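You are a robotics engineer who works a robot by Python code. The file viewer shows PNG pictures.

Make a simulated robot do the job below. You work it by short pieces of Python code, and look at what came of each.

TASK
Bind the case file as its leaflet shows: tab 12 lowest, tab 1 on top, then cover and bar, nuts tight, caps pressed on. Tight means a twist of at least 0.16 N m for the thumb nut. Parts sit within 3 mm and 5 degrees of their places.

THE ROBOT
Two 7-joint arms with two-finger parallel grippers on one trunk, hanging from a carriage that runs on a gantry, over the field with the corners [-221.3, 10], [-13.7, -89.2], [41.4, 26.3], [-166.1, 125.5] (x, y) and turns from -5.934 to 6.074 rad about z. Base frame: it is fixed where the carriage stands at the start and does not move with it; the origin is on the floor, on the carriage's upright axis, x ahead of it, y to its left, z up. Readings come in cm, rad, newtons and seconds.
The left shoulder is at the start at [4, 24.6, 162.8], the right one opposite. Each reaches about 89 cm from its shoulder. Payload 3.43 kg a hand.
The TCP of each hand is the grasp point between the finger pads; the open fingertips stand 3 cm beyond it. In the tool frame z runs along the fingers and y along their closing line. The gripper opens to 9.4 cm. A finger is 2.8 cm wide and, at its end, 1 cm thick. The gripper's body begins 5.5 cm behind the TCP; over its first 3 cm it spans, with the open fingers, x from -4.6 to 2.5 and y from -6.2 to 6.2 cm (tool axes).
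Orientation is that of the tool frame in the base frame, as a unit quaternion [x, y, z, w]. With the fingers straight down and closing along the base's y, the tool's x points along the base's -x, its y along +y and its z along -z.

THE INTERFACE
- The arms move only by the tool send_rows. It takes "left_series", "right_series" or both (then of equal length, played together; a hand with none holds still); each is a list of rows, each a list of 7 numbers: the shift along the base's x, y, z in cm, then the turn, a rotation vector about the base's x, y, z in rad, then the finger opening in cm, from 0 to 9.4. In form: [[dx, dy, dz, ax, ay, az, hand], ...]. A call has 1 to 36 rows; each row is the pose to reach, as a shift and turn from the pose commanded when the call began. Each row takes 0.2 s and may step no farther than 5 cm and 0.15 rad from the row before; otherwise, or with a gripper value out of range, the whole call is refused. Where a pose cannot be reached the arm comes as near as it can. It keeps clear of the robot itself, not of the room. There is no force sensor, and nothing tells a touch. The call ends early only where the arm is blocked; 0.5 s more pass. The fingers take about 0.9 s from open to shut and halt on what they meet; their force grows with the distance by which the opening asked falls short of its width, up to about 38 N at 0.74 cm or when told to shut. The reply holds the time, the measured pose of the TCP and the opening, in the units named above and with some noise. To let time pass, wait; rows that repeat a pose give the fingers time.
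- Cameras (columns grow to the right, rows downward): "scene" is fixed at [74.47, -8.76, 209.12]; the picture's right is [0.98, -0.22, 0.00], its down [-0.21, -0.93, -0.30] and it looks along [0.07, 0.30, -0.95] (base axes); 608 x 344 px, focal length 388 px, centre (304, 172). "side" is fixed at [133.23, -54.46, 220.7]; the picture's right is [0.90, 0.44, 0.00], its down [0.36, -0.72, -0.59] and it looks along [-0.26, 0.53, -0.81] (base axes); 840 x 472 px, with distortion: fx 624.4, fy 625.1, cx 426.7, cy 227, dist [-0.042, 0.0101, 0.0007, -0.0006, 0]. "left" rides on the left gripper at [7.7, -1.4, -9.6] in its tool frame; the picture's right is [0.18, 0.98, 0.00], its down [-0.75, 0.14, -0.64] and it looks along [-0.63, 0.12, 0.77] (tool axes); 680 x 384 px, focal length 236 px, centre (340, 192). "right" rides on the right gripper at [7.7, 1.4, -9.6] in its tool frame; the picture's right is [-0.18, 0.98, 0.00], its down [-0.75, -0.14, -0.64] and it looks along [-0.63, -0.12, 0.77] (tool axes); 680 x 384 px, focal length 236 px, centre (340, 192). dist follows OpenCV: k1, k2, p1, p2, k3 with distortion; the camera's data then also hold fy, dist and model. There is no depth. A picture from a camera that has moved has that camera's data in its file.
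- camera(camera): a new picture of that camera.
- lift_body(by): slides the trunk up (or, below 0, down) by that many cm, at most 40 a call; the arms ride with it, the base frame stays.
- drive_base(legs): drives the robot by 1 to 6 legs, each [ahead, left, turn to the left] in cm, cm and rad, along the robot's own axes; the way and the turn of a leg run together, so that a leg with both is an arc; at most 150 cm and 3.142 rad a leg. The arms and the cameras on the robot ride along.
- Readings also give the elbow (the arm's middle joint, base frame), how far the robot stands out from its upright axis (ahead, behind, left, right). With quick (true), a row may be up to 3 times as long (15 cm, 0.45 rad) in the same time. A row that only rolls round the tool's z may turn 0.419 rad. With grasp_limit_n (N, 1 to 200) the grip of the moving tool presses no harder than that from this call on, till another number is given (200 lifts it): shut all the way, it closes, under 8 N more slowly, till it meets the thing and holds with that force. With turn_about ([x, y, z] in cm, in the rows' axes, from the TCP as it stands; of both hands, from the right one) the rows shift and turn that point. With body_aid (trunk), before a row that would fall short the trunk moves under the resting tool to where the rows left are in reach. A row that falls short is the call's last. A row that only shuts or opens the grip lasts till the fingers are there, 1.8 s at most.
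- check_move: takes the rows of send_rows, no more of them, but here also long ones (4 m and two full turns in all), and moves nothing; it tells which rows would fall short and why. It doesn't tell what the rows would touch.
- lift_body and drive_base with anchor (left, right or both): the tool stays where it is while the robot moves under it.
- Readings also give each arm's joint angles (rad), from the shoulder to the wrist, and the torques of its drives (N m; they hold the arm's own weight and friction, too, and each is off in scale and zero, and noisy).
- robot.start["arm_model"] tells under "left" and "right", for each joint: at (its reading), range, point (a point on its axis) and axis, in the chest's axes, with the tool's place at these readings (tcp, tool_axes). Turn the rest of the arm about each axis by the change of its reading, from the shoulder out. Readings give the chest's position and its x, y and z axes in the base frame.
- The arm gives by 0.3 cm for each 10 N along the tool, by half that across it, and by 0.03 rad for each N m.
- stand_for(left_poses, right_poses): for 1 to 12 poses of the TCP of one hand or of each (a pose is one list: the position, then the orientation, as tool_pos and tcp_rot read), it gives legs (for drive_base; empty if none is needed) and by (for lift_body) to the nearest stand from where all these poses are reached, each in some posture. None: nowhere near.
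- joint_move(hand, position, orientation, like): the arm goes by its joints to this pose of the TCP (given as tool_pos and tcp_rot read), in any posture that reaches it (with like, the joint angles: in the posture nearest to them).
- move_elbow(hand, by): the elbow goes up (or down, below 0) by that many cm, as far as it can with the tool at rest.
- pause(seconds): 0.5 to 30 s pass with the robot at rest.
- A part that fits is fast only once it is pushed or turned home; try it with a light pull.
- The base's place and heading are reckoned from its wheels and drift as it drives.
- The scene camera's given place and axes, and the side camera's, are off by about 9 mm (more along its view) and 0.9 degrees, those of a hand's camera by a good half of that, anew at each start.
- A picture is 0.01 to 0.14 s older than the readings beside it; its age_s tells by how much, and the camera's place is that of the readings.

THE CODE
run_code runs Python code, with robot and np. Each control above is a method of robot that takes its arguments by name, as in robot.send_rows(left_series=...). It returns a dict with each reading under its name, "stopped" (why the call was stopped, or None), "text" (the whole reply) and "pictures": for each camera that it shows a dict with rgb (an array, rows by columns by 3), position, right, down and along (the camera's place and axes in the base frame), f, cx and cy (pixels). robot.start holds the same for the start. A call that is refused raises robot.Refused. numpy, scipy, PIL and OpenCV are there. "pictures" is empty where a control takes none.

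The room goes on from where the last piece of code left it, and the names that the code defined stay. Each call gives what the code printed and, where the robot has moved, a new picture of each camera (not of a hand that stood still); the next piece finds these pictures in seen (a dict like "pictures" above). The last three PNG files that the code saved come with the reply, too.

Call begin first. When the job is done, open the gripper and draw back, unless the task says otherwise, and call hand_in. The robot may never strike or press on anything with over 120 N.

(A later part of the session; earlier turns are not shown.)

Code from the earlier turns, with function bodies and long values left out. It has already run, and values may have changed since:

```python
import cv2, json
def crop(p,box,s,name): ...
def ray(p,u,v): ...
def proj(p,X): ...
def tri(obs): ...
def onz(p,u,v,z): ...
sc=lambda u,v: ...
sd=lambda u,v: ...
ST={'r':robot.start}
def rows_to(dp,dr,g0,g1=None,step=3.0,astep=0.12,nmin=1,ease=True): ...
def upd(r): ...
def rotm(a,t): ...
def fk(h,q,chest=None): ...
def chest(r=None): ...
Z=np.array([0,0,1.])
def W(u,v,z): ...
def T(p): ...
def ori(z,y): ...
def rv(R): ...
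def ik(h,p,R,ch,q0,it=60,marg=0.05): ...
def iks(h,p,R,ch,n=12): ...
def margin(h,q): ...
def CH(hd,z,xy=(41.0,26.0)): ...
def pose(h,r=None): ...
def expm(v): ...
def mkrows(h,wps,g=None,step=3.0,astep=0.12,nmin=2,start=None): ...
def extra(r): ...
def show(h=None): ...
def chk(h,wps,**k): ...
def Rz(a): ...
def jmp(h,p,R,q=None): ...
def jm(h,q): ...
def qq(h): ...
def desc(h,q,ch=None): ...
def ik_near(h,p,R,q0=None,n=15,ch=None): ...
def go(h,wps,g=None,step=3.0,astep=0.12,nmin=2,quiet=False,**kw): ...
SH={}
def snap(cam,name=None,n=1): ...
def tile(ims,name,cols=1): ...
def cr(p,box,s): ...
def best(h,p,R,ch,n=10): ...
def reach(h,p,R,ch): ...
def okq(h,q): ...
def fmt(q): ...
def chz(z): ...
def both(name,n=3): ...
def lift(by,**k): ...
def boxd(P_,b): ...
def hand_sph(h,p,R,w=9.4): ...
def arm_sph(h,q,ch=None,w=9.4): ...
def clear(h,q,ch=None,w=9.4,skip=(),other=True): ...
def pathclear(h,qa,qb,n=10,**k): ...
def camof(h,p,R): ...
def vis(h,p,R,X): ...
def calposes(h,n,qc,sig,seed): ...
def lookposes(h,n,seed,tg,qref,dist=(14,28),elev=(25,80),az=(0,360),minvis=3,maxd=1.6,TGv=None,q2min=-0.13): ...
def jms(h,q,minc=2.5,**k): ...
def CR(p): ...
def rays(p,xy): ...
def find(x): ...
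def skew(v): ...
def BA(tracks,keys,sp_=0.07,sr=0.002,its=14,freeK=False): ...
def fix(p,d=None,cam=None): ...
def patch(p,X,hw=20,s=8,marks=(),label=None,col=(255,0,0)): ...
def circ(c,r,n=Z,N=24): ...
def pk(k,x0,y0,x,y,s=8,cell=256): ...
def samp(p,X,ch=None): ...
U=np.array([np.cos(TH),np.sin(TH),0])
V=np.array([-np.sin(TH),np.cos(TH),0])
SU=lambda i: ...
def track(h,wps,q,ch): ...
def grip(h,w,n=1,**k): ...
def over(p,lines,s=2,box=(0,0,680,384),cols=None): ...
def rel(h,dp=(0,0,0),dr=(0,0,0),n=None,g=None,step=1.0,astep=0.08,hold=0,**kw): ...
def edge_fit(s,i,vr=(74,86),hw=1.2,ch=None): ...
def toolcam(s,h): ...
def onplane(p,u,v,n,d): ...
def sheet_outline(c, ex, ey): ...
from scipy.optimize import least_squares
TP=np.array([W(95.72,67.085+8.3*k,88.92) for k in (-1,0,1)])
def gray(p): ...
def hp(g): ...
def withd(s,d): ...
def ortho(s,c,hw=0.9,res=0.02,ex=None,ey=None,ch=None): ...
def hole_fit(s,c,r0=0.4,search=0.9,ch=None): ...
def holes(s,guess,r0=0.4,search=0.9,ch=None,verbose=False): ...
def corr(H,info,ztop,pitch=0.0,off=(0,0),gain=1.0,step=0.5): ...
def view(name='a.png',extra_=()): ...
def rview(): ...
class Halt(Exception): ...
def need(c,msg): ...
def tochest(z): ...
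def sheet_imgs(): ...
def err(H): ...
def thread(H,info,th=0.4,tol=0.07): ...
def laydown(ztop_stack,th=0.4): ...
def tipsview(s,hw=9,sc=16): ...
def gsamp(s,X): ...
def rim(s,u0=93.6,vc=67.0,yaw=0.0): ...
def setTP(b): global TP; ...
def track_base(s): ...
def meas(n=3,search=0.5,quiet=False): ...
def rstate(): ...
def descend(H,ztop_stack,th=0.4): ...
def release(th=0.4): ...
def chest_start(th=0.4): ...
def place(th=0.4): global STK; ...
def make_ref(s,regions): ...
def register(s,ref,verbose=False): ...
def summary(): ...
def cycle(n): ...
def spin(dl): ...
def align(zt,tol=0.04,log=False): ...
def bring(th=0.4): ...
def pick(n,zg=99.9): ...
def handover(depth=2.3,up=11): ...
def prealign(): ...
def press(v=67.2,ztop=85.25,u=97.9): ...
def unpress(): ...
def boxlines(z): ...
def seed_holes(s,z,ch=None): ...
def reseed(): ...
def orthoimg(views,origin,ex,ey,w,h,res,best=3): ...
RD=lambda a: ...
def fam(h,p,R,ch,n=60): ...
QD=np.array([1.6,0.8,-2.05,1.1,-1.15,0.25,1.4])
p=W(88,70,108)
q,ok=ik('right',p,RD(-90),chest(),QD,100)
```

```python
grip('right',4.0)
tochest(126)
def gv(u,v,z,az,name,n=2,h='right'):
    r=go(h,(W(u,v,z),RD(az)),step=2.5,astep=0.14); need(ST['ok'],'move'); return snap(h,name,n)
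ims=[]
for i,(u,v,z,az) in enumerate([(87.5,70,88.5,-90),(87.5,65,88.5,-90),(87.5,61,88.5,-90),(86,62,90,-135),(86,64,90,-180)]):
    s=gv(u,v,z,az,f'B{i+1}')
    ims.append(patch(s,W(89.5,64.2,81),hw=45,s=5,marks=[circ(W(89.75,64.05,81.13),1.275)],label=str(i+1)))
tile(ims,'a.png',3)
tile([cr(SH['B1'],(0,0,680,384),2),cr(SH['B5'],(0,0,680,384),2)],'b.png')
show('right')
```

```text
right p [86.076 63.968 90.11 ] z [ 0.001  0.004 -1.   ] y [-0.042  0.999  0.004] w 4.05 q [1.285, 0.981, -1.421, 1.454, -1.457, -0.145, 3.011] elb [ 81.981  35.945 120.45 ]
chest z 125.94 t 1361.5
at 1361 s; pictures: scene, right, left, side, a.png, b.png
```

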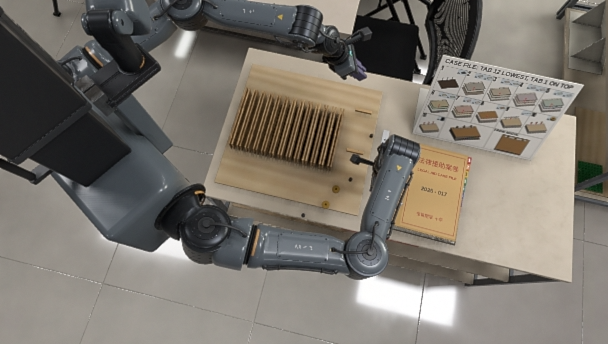

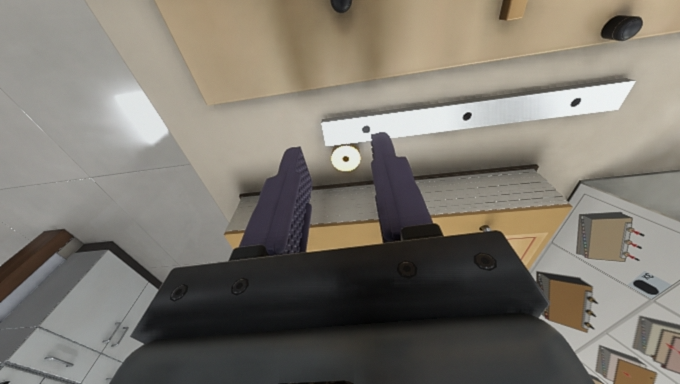

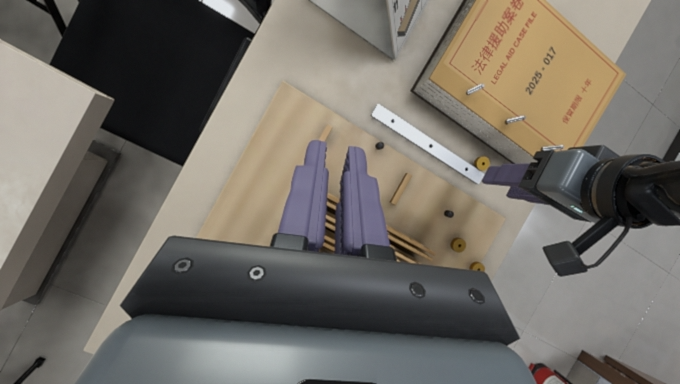

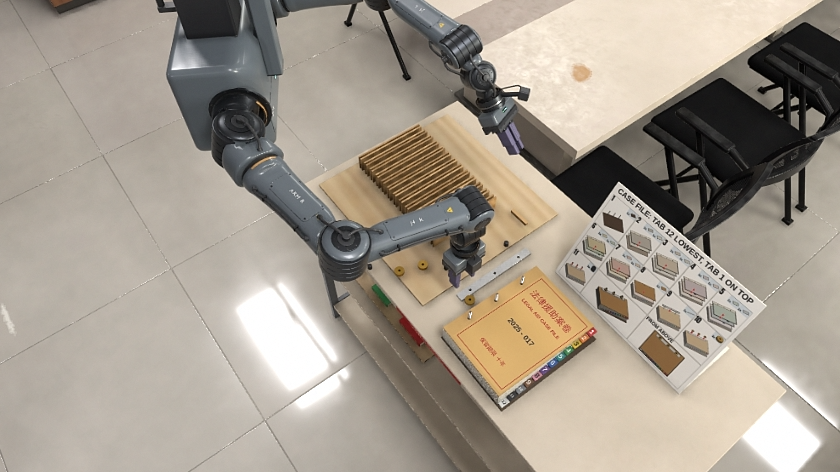

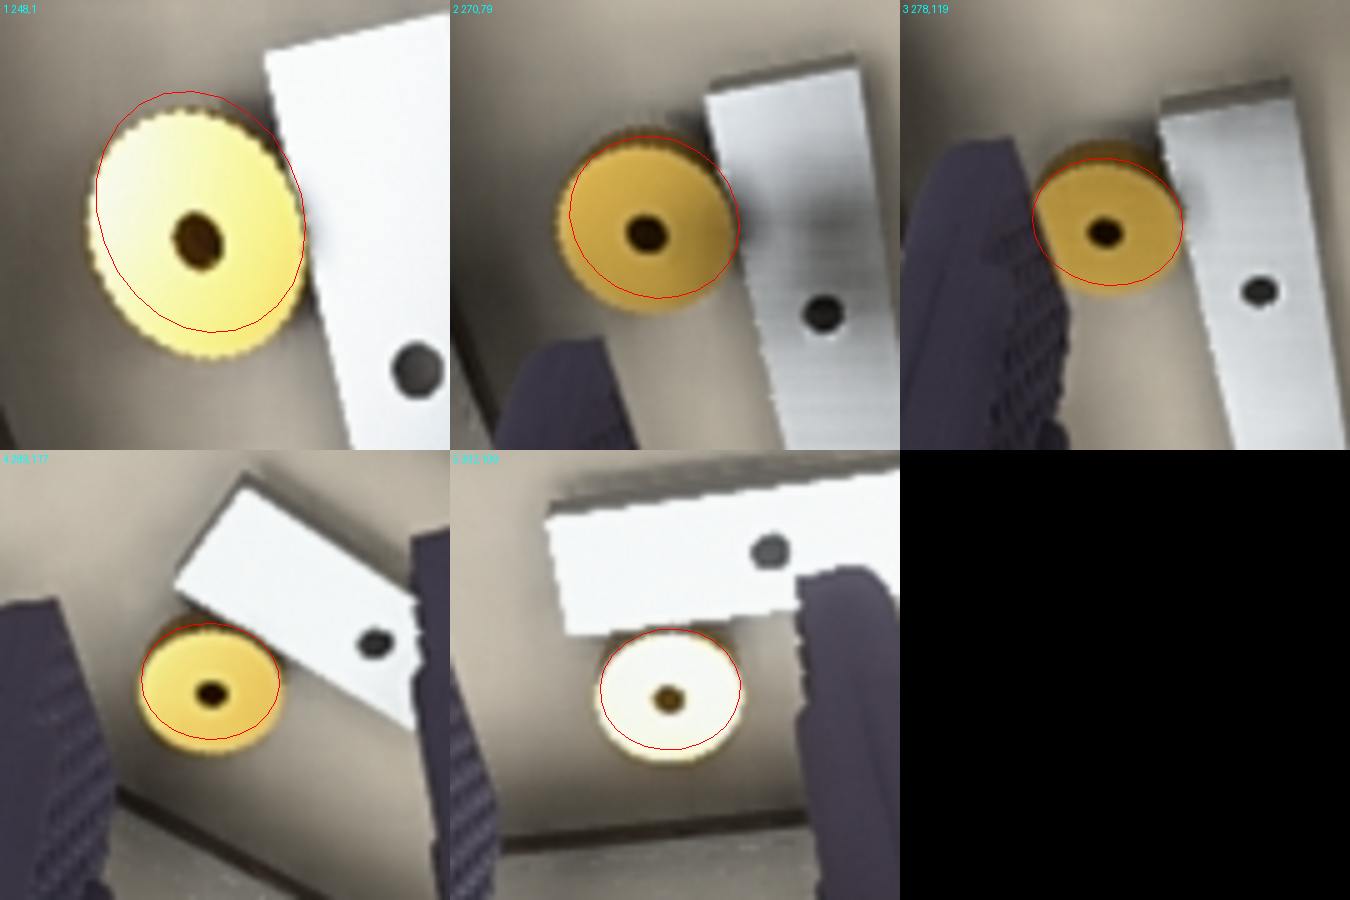

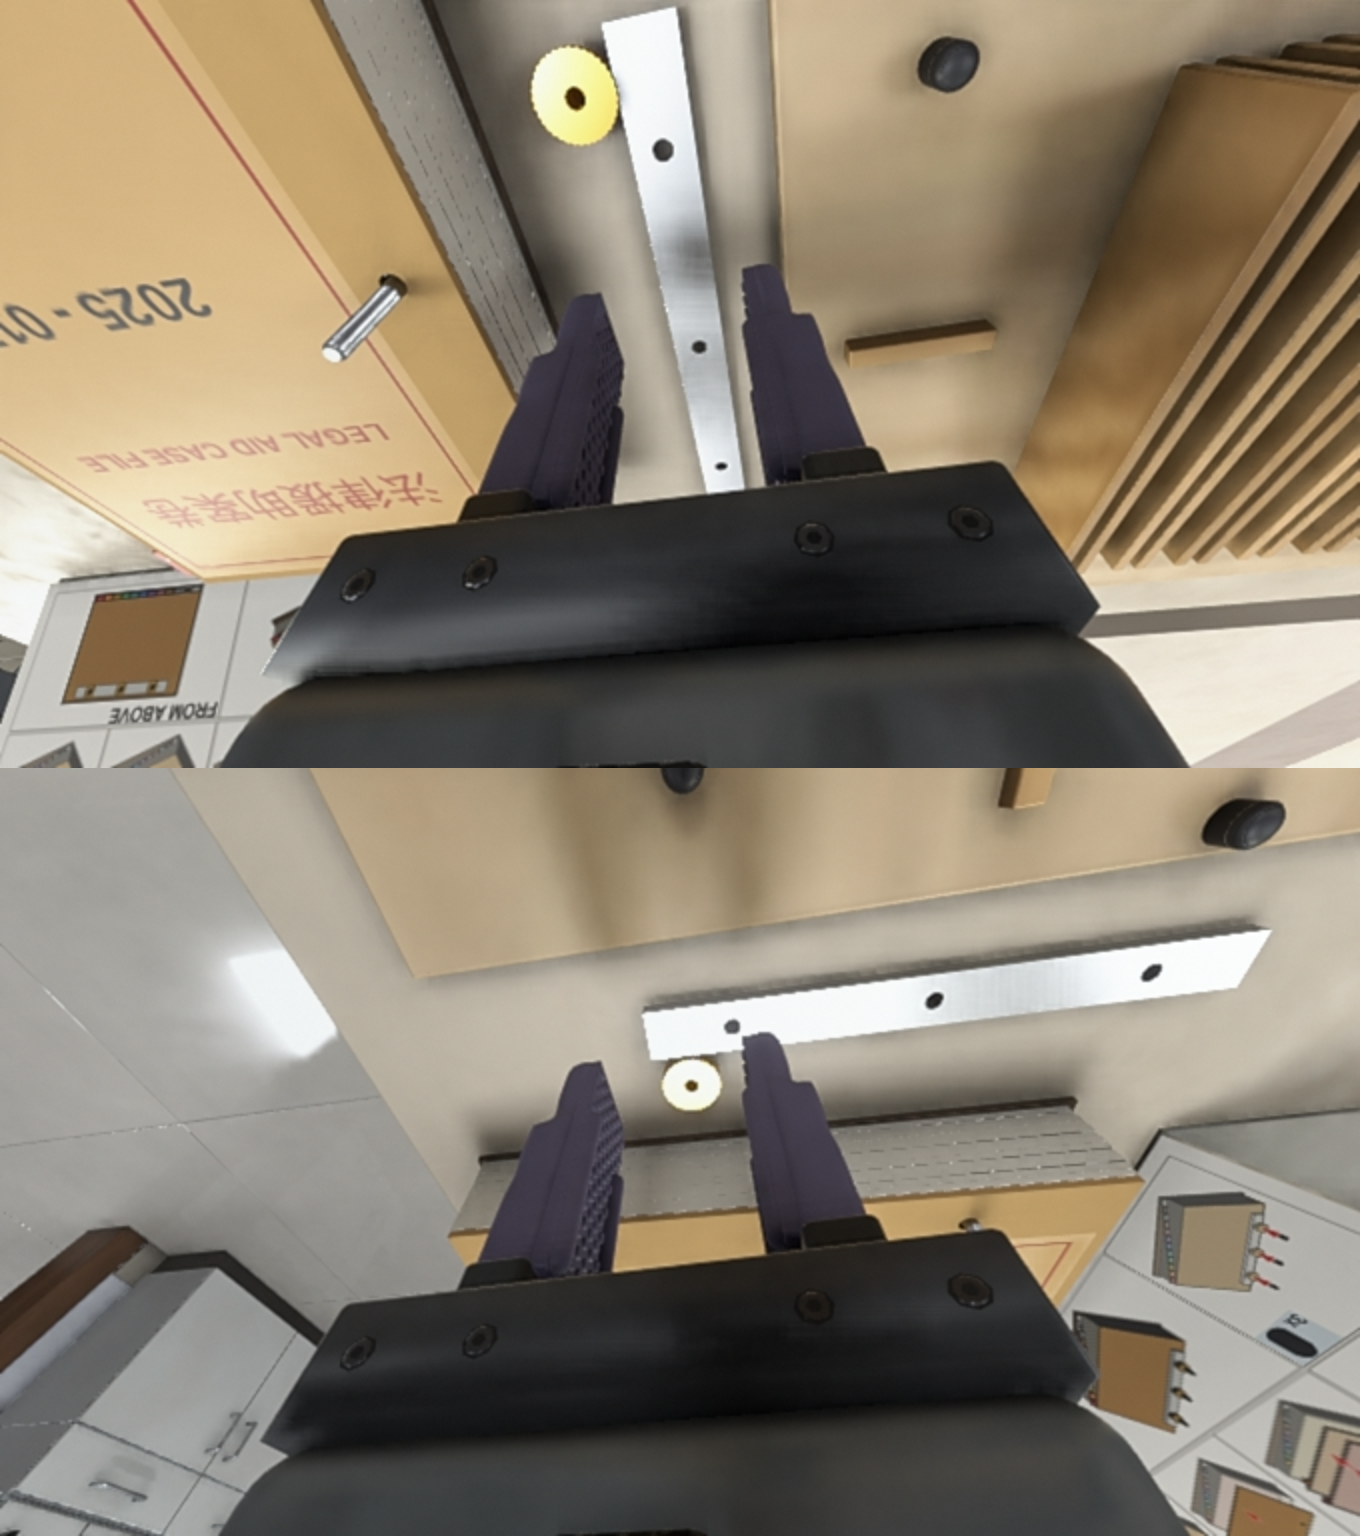

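```python
def blob(s,X,r0,dark=True,ch=None,hw=None):
    """centre + radius of a dark hole on the horizontal plane through X, by half-level contour"""
    hw=hw or r0+0.35
    for it in range(3):
        t,im=ortho(s,X,hw,0.01,ch=ch); A,B=np.meshgrid(t,t); rr=np.hypot(A,B)
        if not dark: im=-im
        lo=np.percentile(im[rr<r0*1.5],8); hi=np.median(im[(rr>hw-.12)&(rr<hw)])
        m=(im<(lo+hi)/2)&(rr<hw-.02)
        n,lab=cv2.connectedComponents(m.astype(np.uint8)); 
        k=1+np.argmax([(lab==i).sum() for i in range(1,n)]); m=lab==k
        X=X+A[m].mean()*U+B[m].mean()*V
    return X,np.sqrt(m.sum()/np.pi)*0.01
names=['B0','B1','B2','B3','B4','B5']
for nm,g in [('nut',(89.8,64.2,81.13)),('h0',(87.55,66.25,80.5)),('h1',(87.55,74.55,80.5)),('h2',(87.55,82.85,80.5))]:
    obs=[]
    for n in names:
        s=SH[n]; X=W(*g); uv=proj(s,X)
        if not(5<uv[0]<675 and 5<uv[1]<245): continue
        try: Y,r=blob(s,X,0.3)
        except Exception as e: continue
        print(nm,n,T(Y).round(2),round(r,3))
        if 0.2<r<0.4: obs.append((s,*proj(s,Y)))
    X,res=tri(obs); print('  =>',T(X).round(2),res)
tile([patch(SH['B1'],W(95.6,67.3,87.5),hw=30,s=12),patch(SH['B5'],W(82.5,83,81),hw=30,s=12),patch(SH['B2'],W(78.5,65.2,81),hw=30,s=12),patch(SH['B3'],W(78.5,65.2,81),hw=30,s=12)],'a.png',2)
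```

```text
nut B0 [89.78 64.21 81.13] 0.297
nut B1 [89.86 64.28 81.13] 0.307
nut B2 [89.92 64.24 81.13] 0.307
nut B3 [89.83 64.21 81.13] 0.295
nut B4 [89.94 64.21 81.13] 0.287
nut B5 [89.92 64.01 81.13] 0.285
  => [89.81 64.14 81.34] [0.07, 0.12, 0.06, 0.05, 0.01, 0.12]
h0 B0 [87.44 66.3  80.5 ] 0.348
h0 B1 [87.53 66.38 80.5 ] 0.353
h0 B2 [87.56 66.36 80.5 ] 0.335
h0 B3 [87.49 66.37 80.5 ] 0.329
h0 B4 [87.64 66.32 80.5 ] 0.325
h0 B5 [87.62 66.09 80.5 ] 0.334
  => [87.48 66.19 80.82] [0.07, 0.11, 0.05, 0.05, 0.02, 0.11]
h1 B0 [87.51 74.71 80.5 ] 0.322
h1 B1 [87.57 74.81 80.5 ] 0.33
h1 B2 [87.62 74.92 80.5 ] 0.318
h1 B3 [87.52 74.86 80.5 ] 0.308
h1 B4 [87.94 74.69 80.5 ] 0.44
h1 B5 [87.68 74.52 80.5 ] 0.341
  => [87.52 74.44 80.91] [0.05, 0.06, 0.08, 0.06, 0.11]
h2 B0 [87.56 83.14 80.5 ] 0.3
h2 B1 [87.61 83.27 80.5 ] 0.308
h2 B4 [87.74 83.32 80.5 ] 0.303
h2 B5 [87.74 82.96 80.5 ] 0.341
  => [87.54 82.64 80.98] [0.05, 0.04, 0.02, 0.1]
at 1361 s; pictures: a.png
```

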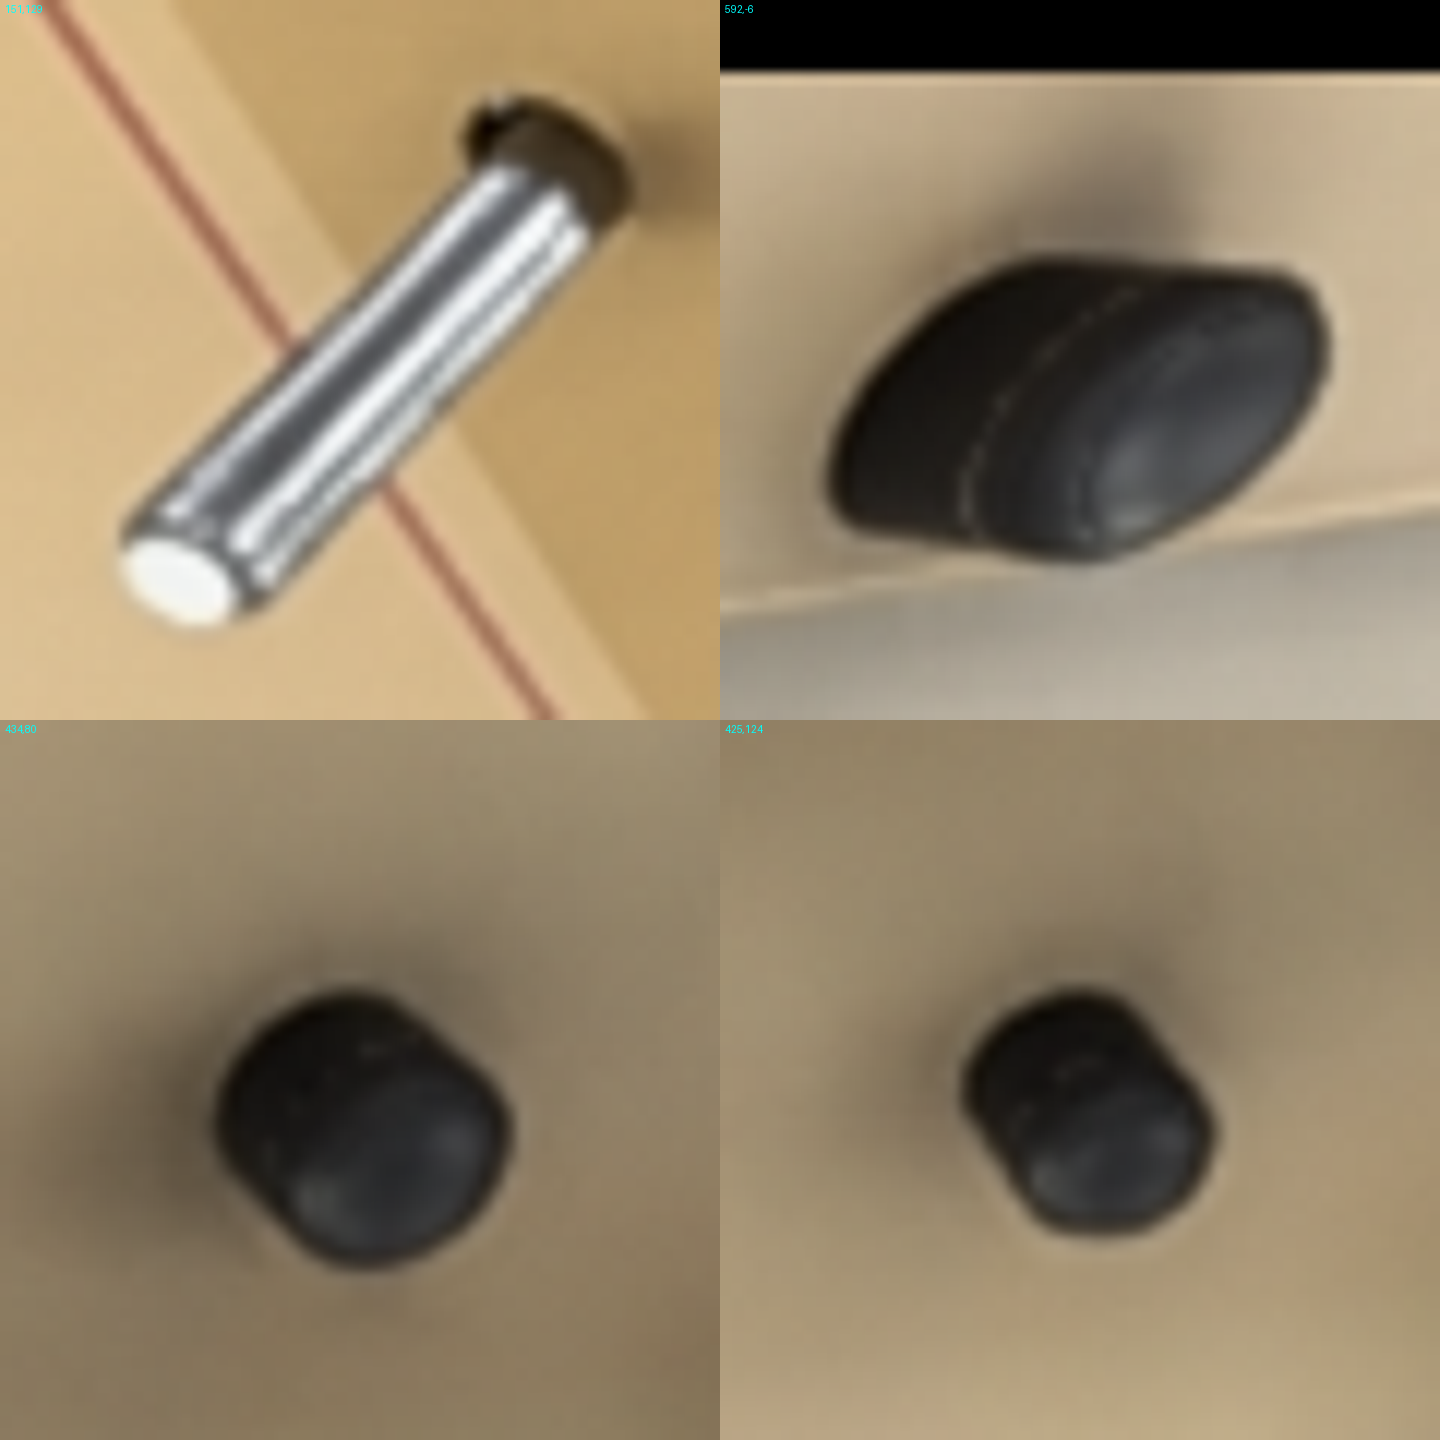

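```python
s=SH['B3']
# near end face of the bar in B3
tile([patch(SH['B3'],W(88.5,63,80.8),hw=35,s=12,label='B3'),patch(SH['B5'],W(87,63.5,80.8),hw=35,s=12,label='B5')],'a.png',2)
ims=[]
for n in ['B0','B1','B2','B3','B4']:
    for k in range(3):
        uv=proj(SH[n],TP[k])
        if 10<uv[0]<670 and 10<uv[1]<260: ims.append(patch(SH[n],TP[k],hw=14,s=10,marks=[circ(TP[k],0.25)],label=f'{n} p{k}'))
tile(ims,'b.png',4)
print(T(TP[0]))
```

```text
[95.424 58.902 88.92 ]
at 1361 s; pictures: a.png, b.png
```

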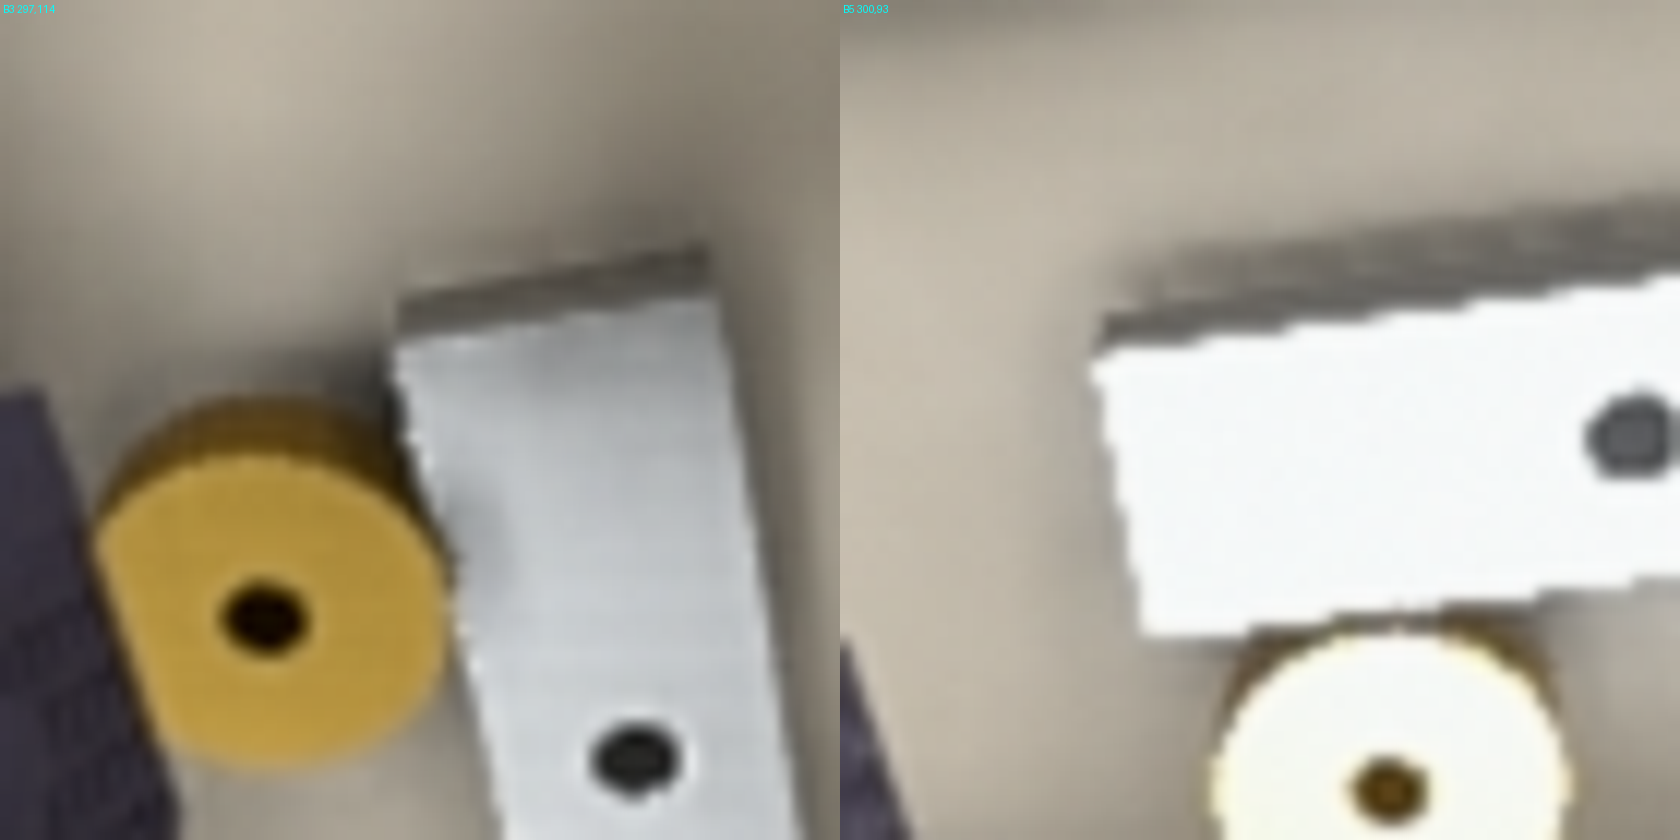

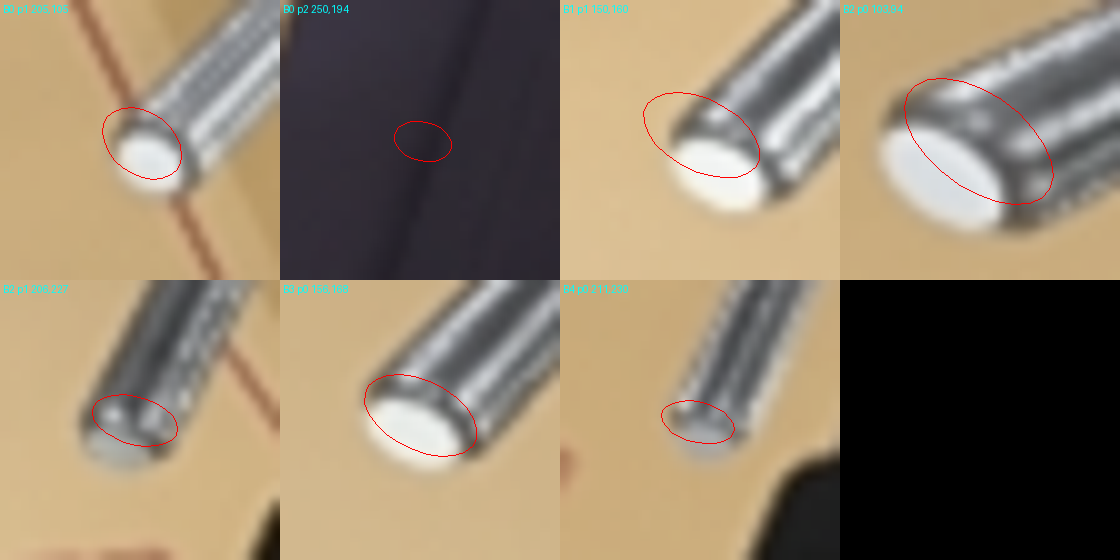

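```python
r=go('right',[(W(86,64,94),RD(-150)),(W(90,62,94.5),RD(-90))],step=2.5,astep=0.14); need(ST['ok'],'m')
grip('right',7.0)
VS=[(95.5,58,94,-90),(95.5,63,94,-90),(95.6,67,94,-90),(95.7,73,94,-90),(95.7,78,94,-90),(95.6,70,94,-45),(95.6,66,94,0),(95.6,68,94,45),(95.6,72,94,90),(95.6,66,94,90),(95.6,60,94,90)]
for i,(u,v,z,az) in enumerate(VS):
    s=gv(u,v,z,az,f'P{i}')
show('right')
ims=[]
for i in range(len(VS)):
    n=f'P{i}'
    for k in range(3):
        uv=proj(SH[n],TP[k])
        if 10<uv[0]<670 and 10<uv[1]<240: ims.append(patch(SH[n],TP[k],hw=14,s=7,marks=[circ(TP[k],0.2)],label=f'{n} p{k}'))
tile(ims,'b.png',7)
```

```text
['right hand out of reach, approached as far as the arm can: row 3 (row 3: joint 3 at its end (1 is at the shoulder); short by 1.1 cm and 0.0 rad)']
Traceback (most recent call last):
  File "code96", line 5, in <module>
    s=gv(u,v,z,az,f'P{i}')
  File "code93", line 4, in gv
    r=go(h,(W(u,v,z),RD(az)),step=2.5,astep=0.14); need(ST['ok'],'move'); return snap(h,name,n)
                                                   ~~~~^^^^^^^^^^^^^^^^^
  File "code49", line 4, in need
    if not c: raise Halt(msg)
              ^^^^^^^^^^^^^^^
Halt: move
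at 1372 s; pictures: scene, right, side
```

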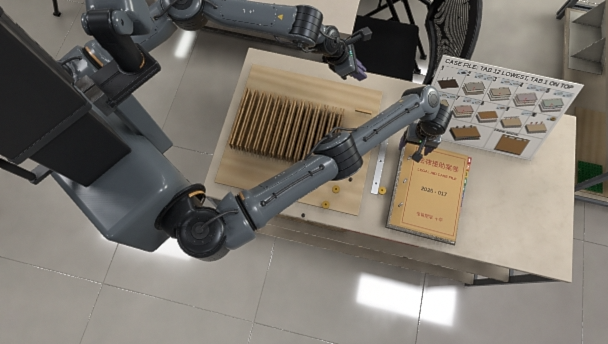

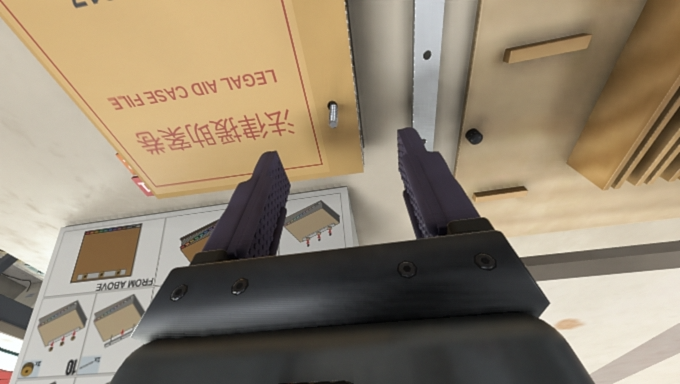

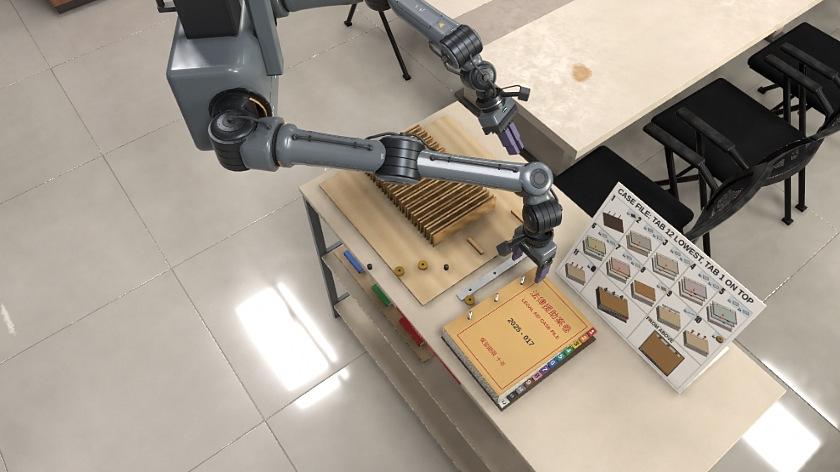

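```python
show('right')
for i in range(4): print(i,np.round(SH[f'P{i}']['rd']['right_joint angles'],2))
VS2=[(95.6,70,94,-45),(95.6,66,94,0),(95.6,68,94,45),(95.6,72,94,90),(95.6,66,94,90),(95.6,60,94,90)]
for i,(u,v,z,az) in enumerate(VS2):
    s=gv(u,v,z,az,f'P{i+4}'); print(qq('right').round(2))
show('right')
ims=[]
for i in range(10):
    n=f'P{i}'
    for k in range(3):
        uv=proj(SH[n],TP[k])
        if 10<uv[0]<670 and 10<uv[1]<240: ims.append(patch(SH[n],TP[k],hw=14,s=7,marks=[circ(TP[k],0.2)],label=f'{n} p{k}'))
tile(ims,'b.png',7)
```

```text
right p [95.695 76.832 94.1  ] z [-0.004  0.    -1.   ] y [-1.    -0.001  0.004] w 7.03 q [1.571, 0.264, -2.559, 0.337, -1.107, 0.911, 1.33] elb [ 72.095  56.557 123.21 ]
chest z 125.97 t 1371.8
0 [ 1.77  1.06 -2.06  1.35 -1.28  0.16  1.31]
1 [ 1.75  0.91 -2.09  1.19 -1.26  0.24  1.32]
2 [ 1.71  0.78 -2.08  1.04 -1.26  0.3   1.31]
3 [ 1.63  0.51 -2.15  0.63 -1.27  0.47  1.21]
[ 1.73  0.64 -2.25  0.93 -1.16  0.44  0.58]
[ 1.8   0.79 -2.24  1.12 -1.17  0.36 -0.19]
[ 1.73  0.7  -2.22  0.99 -1.18  0.39 -1.  ]
[ 1.67  0.56 -2.24  0.78 -1.17  0.48 -1.81]
[ 1.74  0.78 -2.2   1.07 -1.18  0.35 -1.8 ]
[ 1.8   0.97 -2.2   1.28 -1.19  0.24 -1.8 ]
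right p [95.676 59.961 94.16 ] z [ 0.001 -0.003 -1.   ] y [1.    0.006 0.001] w 7.03 q [1.801, 0.972, -2.196, 1.285, -1.187, 0.241, -1.799] elb [ 82.486  36.164 130.45 ]
chest z 127.26 t 1383.1
at 1383 s; pictures: scene, right, side, b.png
```

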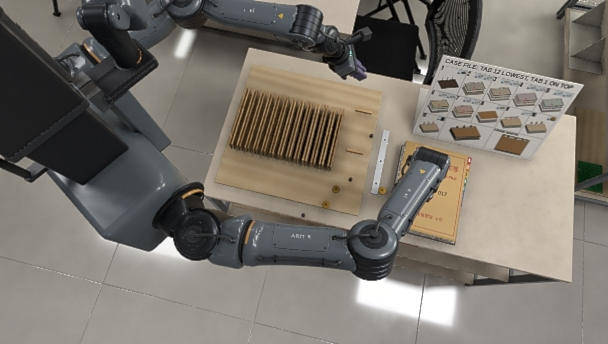

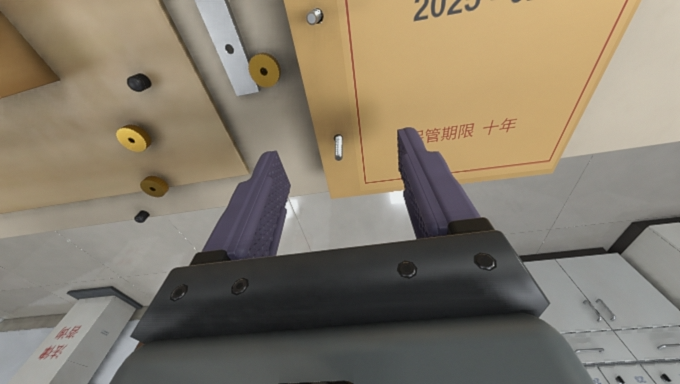

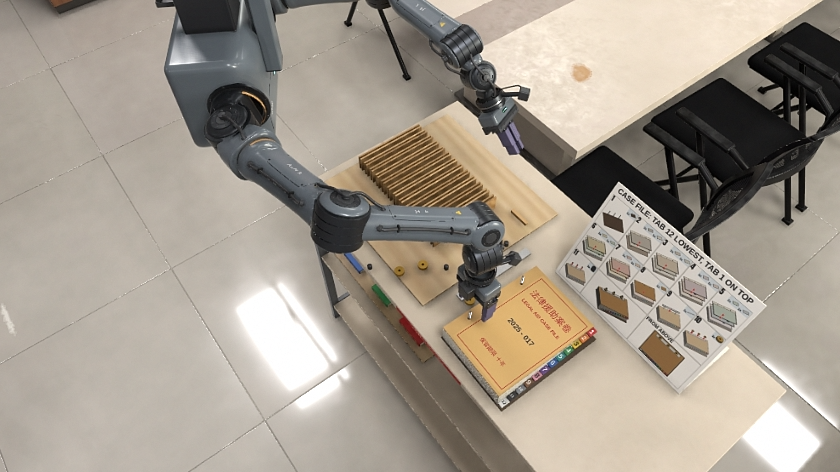

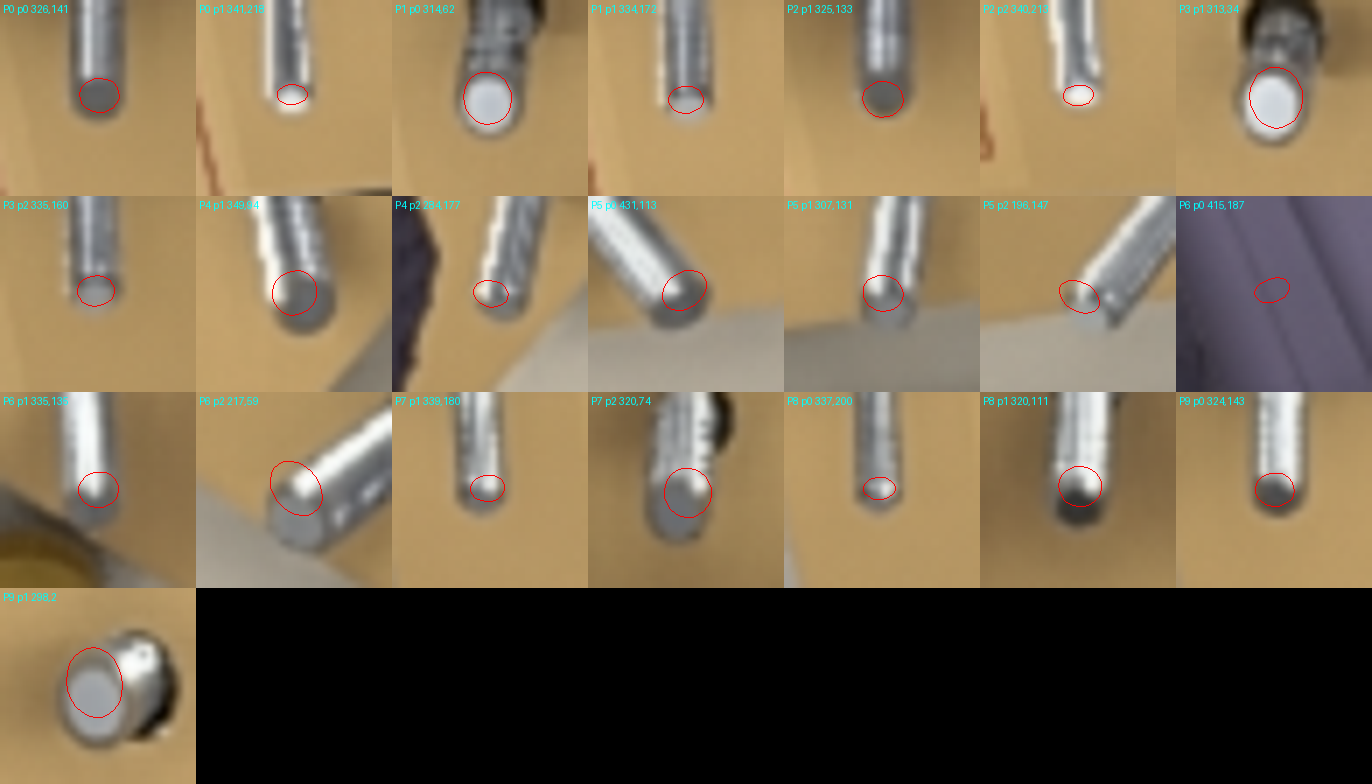

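```python
from scipy.spatial import ConvexHull
from scipy.special import erf
def sdist(hull,Pp):
    E=hull.equations; return (Pp@E[:,:2].T+E[:,2]).max(1)
def tip_fit(s,X,rs=0.26,rt=0.19,ch=0.07,L=0.9,sig=0.8,free=False,R=None):
    """fit the outline of a post tip (chroma). returns pixel of the tip centre, rms, rs"""
    c0=proj(s,X); sc=s['f']/((X-s['position'])@s['along'])
    rad=R or max(6,0.55*sc); x0,y0=int(c0[0]),int(c0[1]); k=int(rad)+2
    ys,xs=np.mgrid[y0-k:y0+k+1,x0-k:x0+k+1]; ok=(xs>=0)&(ys>=0)&(xs<680)&(ys<384)&(np.hypot(xs+.5-c0[0],ys+.5-c0[1])<rad)
    xs=xs[ok];ys=ys[ok]; im=s['rgb'].astype(float); v=(im[...,0]-im[...,2])[ys,xs]; Pp=np.c_[xs+.5,ys+.5]
    def model(z):
        r=z[2] if free else rs
        pts=np.r_[proj(s,circ(X,r-(rs-rt),N=32)),proj(s,circ(X-ch*Z,r,N=32)),proj(s,circ(X-3*Z,r,N=32))]
        m=0.5*(1-erf(sdist(ConvexHull(pts),Pp-z[:2])/(np.sqrt(2)*(abs(z[3]) if free else sig))))
        A=np.c_[m,1-m,(1-m)*(Pp[:,0]-c0[0]),(1-m)*(Pp[:,1]-c0[1])]; co=np.linalg.lstsq(A,v,rcond=None)[0]
        return A@co-v,co
    o=least_squares(lambda z:model(z)[0],[0,0,rs,sig] if free else [0,0],loss='soft_l1',f_scale=5,diff_step=None,x_scale=[1,1,.05,.3] if free else 1)
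    e,co=model(o.x)
    return c0+o.x[:2],np.sqrt((e**2).mean()),o.x[2:],co[:2]
PO={k:[] for k in range(3)}
for i in range(10):
    n=f'P{i}'; s=SH[n]
    for k in range(3):
        X=TP[k]+0.15*Z; uv=proj(s,X)
        if 10<uv[0]<670 and 10<uv[1]<240:
            c,e,fr,co=tip_fit(s,X,free=True)
            c2,e2,_,co2=tip_fit(s,X)
            print(n,k,(c-uv).round(2),(c2-uv).round(2),round(e,1),round(e2,1),fr.round(3),co.round(0))
            if e<6 and co[1]>70: PO[k].append((s,*c2))
for k in range(3):
    X,res=tri(PO[k]); print(k,T(X).round(3),res)
```

```text
P0 0 [-0.33 -0.64] [-0.32 -0.41] 1.8 3.7 [0.269 1.248] [-3. 79.]
P0 1 [-0.28 -0.44] [-0.18 -0.15] 3.1 4.8 [0.299 1.183] [-4. 83.]
P1 0 [0.35 0.04] [0.31 0.18] 2.7 4.5 [0.263 1.252] [-7. 78.]
P1 1 [ 0.27 -0.48] [ 0.32 -0.22] 2.6 4.6 [0.279 1.236] [-5. 84.]
P2 1 [ 0.2  -1.94] [ 0.17 -1.68] 2.4 4.0 [0.267 1.283] [-2. 79.]
P2 2 [ 0.17 -1.4 ] [ 0.18 -1.16] 2.3 3.9 [0.287 1.191] [-7. 83.]
P3 1 [-0.46  0.58] [-0.47  0.7 ] 5.9 7.0 [0.265 1.294] [-3. 75.]
P3 2 [-0.11 -0.81] [-0.08 -0.58] 2.1 3.9 [0.269 1.253] [-6. 80.]
P4 1 [1.22 0.33] [1.33 1.05] 4.5 6.8 [0.3  1.21] [-0. 79.]
P4 2 [1.72 0.23] [1.59 0.53] 2.8 4.6 [0.285 1.249] [-6. 81.]
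P5 0 [-1.06  0.91] [-1.01  0.93] 8.0 8.2 [0.267 1.065] [-1. 54.]
P5 1 [0.7  1.51] [0.64 1.77] 7.8 8.7 [0.296 1.233] [-1. 57.]
P5 2 [3.04 0.45] [2.38 1.17] 7.8 7.7 [-0.204  1.11 ] [-4. 49.]
P6 0 [-1.88 -2.45] [-0.36  5.65] 0.7 0.6 [0.055 0.986] [-12. -14.]
P6 1 [-0.78  1.35] [-0.74  1.43] 6.9 7.3 [0.271 1.055] [-1. 55.]
P6 2 [1.36 3.18] [1.78 3.28] 8.5 8.5 [0.243 0.851] [ 0. 51.]
P7 1 [-0.91  0.34] [-0.87  0.5 ] 2.1 3.7 [0.27  1.196] [-3. 81.]
P7 2 [-1.41  1.79] [-1.39  2.  ] 5.3 6.4 [0.276 1.295] [-2. 69.]
P8 0 [-0.07  0.35] [-0.07  0.48] 2.4 3.9 [0.269 1.194] [-4. 82.]
P8 1 [-0.37  1.19] [-0.38  1.55] 3.0 4.5 [0.277 1.336] [-1. 60.]
P9 0 [ 0.52 -0.34] [ 0.5  -0.15] 2.4 4.0 [0.265 1.237] [-3. 80.]
P9 1 [1.54 2.41] [0.78 2.18] 9.2 9.9 [0.303 1.371] [ 4. 75.]
0 [95.429 58.889 89.076] [0.03, 0.03, 0.03, 0.04]
1 [95.582 67.172 89.082] [0.04, 0.0, 0.09, 0.08, 0.08, 0.04]
2 [95.756 75.344 89.17 ] [0.07, 0.05, 0.06]
at 1383 s; pictures: none, as the robot has not moved
```

```python
for i in range(10):
    s=SH[f'P{i}']; pts={}
    for k in range(3):
        for o in PO[k]:
            if o[0] is s: pts[k]=T(onz(s,o[1],o[2],89.09))
    ks=sorted(pts)
    print(i,{k:pts[k][:2].round(2) for k in ks}, *( [round((pts[ks[1]][0]-pts[ks[0]][0])/8.3,4), round(np.linalg.norm(pts[ks[1]]-pts[ks[0]]),3)] if len(ks)>1 else []))
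r=go('right',[(W(92,64,95),RD(0)),(W(87.5,72.9,94),RD(-90.2))],step=2.5,astep=0.14,g=3.6); need(ST['ok'],'m')
s=gv(87.48,72.9,88,-90.2,'G0'); show('right')
over(s,[circ(W(87.48,66.19,80.85),.33),circ(W(87.52,74.47,80.85),.33)],2).save('a.png')
```

```text
0 {0: array([95.44, 58.85]), 1: array([95.63, 67.16])} 0.0227 8.306
1 {0: array([95.41, 58.91]), 1: array([95.58, 67.17])} 0.0215 8.261
2 {1: array([95.58, 67.07]), 2: array([95.76, 75.33])} 0.0225 8.264
3 {1: array([95.65, 67.23]), 2: array([95.8 , 75.43])} 0.019 8.208
4 {1: array([95.51, 67.2 ]), 2: array([95.68, 75.47])} 0.0204 8.264
5 {}
6 {}
7 {1: array([95.54, 67.18])}
8 {0: array([95.41, 58.87])}
9 {0: array([95.46, 58.92])}
right p [87.451 72.723 87.95 ] z [ 0.001  0.002 -1.   ] y [-1.     0.009 -0.001] w 3.62 q [1.557, 0.644, -2.002, 1.084, -1.168, 0.19, 1.518] elb [ 79.675  46.889 124.77 ]
chest z 126.48 t 1389.9
at 1390 s; pictures: scene, right, side, a.png
```

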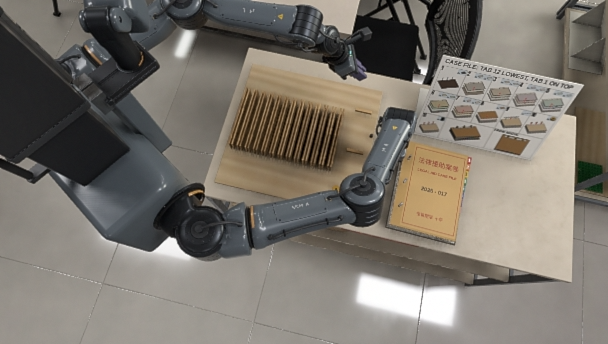

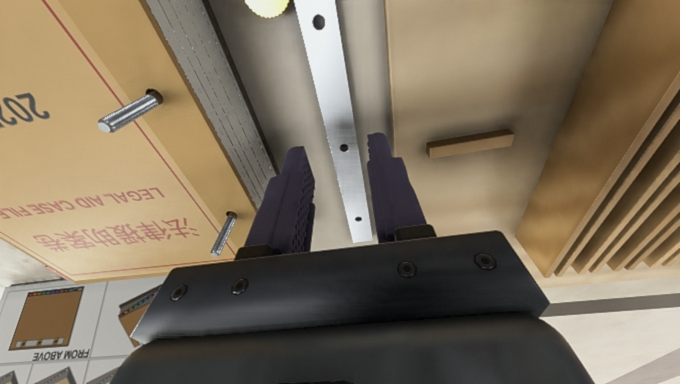

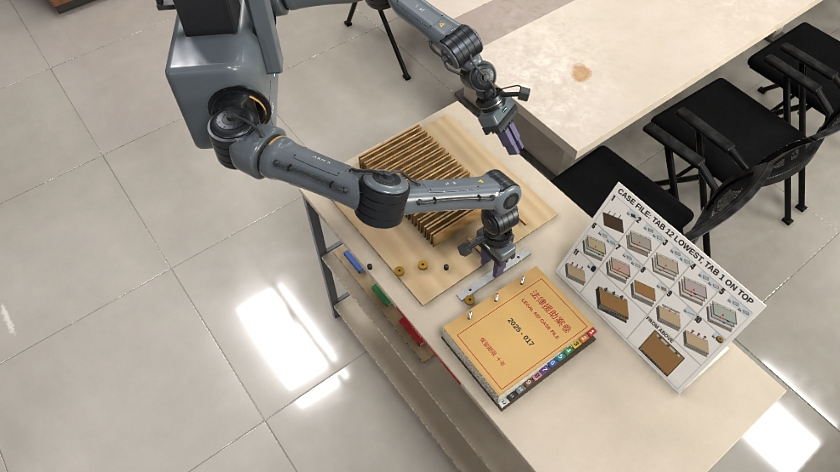

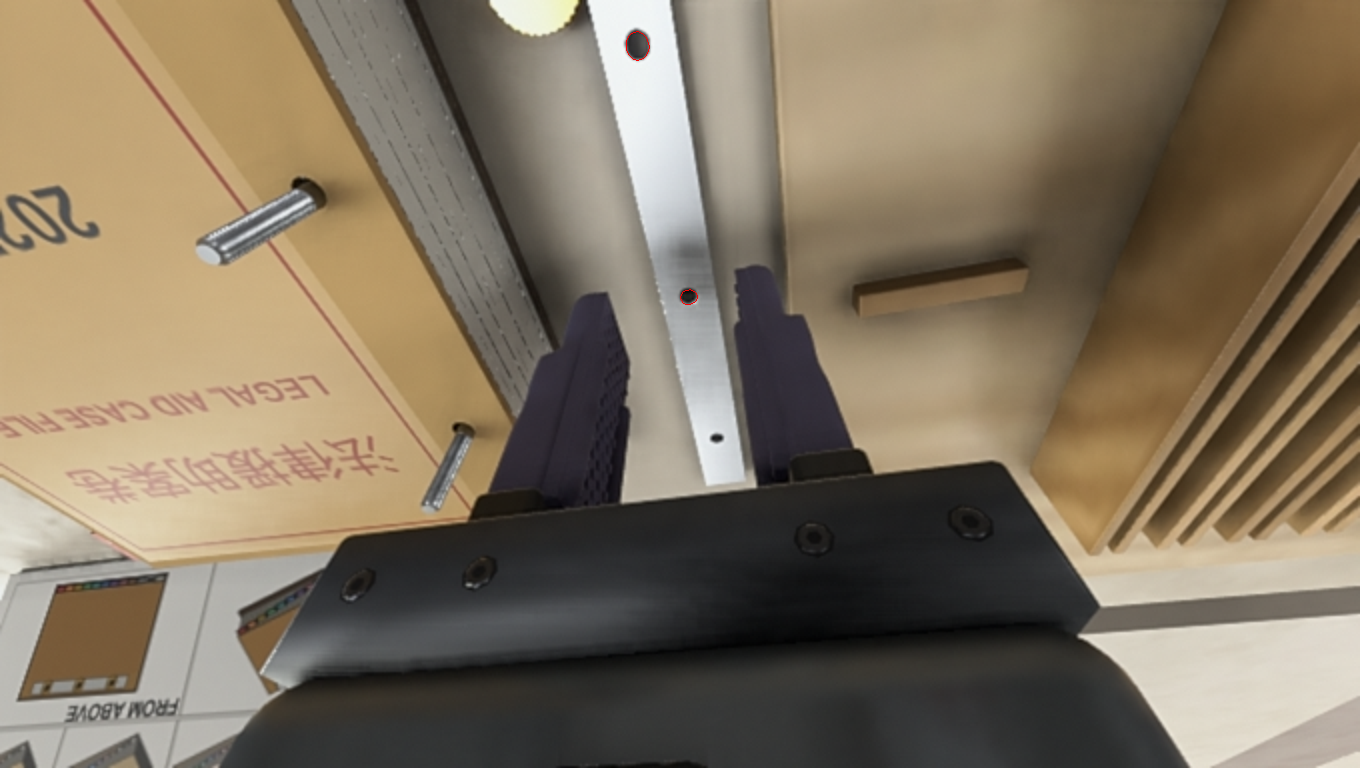

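```python
def tz(h='right'): return pose(h)[0][2]
lift(84.3-tz()); s=snap('right','G1',2); show('right')
for g in [(87.48,66.19,80.85),(87.52,74.47,80.85)]:
    Y,r_=blob(s,W(*g),0.33); print(T(Y).round(2),round(r_,3))
lift(83.27-tz()); s=snap('right','G2',2); show('right'); print(ST['r']['right_joint torques'])
for g in [(87.48,66.19,80.85),(87.52,74.47,80.85)]:
    Y,r_=blob(s,W(*g),0.33); print(T(Y).round(2),round(r_,3))
tile([cr(SH['G1'],(190,0,490,260),3),cr(SH['G2'],(190,0,490,260),3)],'a.png',2)
```

```text
right p [87.543 72.878 84.22 ] z [ 0.001  0.002 -1.   ] y [-1.     0.009 -0.001] w 3.62 q [1.566, 0.642, -2.023, 1.087, -1.157, 0.201, 1.525] elb [ 78.915  47.346 121.34 ]
chest z 122.99 t 1391.5
[87.46 66.14 80.85] 0.358
[87.51 74.39 80.85] 0.334
right p [87.536 72.985 83.33 ] z [ 0.001  0.002 -1.   ] y [-1.     0.009 -0.001] w 3.62 q [1.555, 0.642, -2.009, 1.079, -1.161, 0.194, 1.518] elb [ 79.203  47.229 120.59 ]
chest z 122.22 t 1392.9
[19.42, -0.02, 8.34, -1.2, 0.04, 0.06, -0.02]
[87.42 66.16 80.85] 0.356
[87.48 74.35 80.85] 0.333
at 1393 s; pictures: scene, right, left, side, a.png
```

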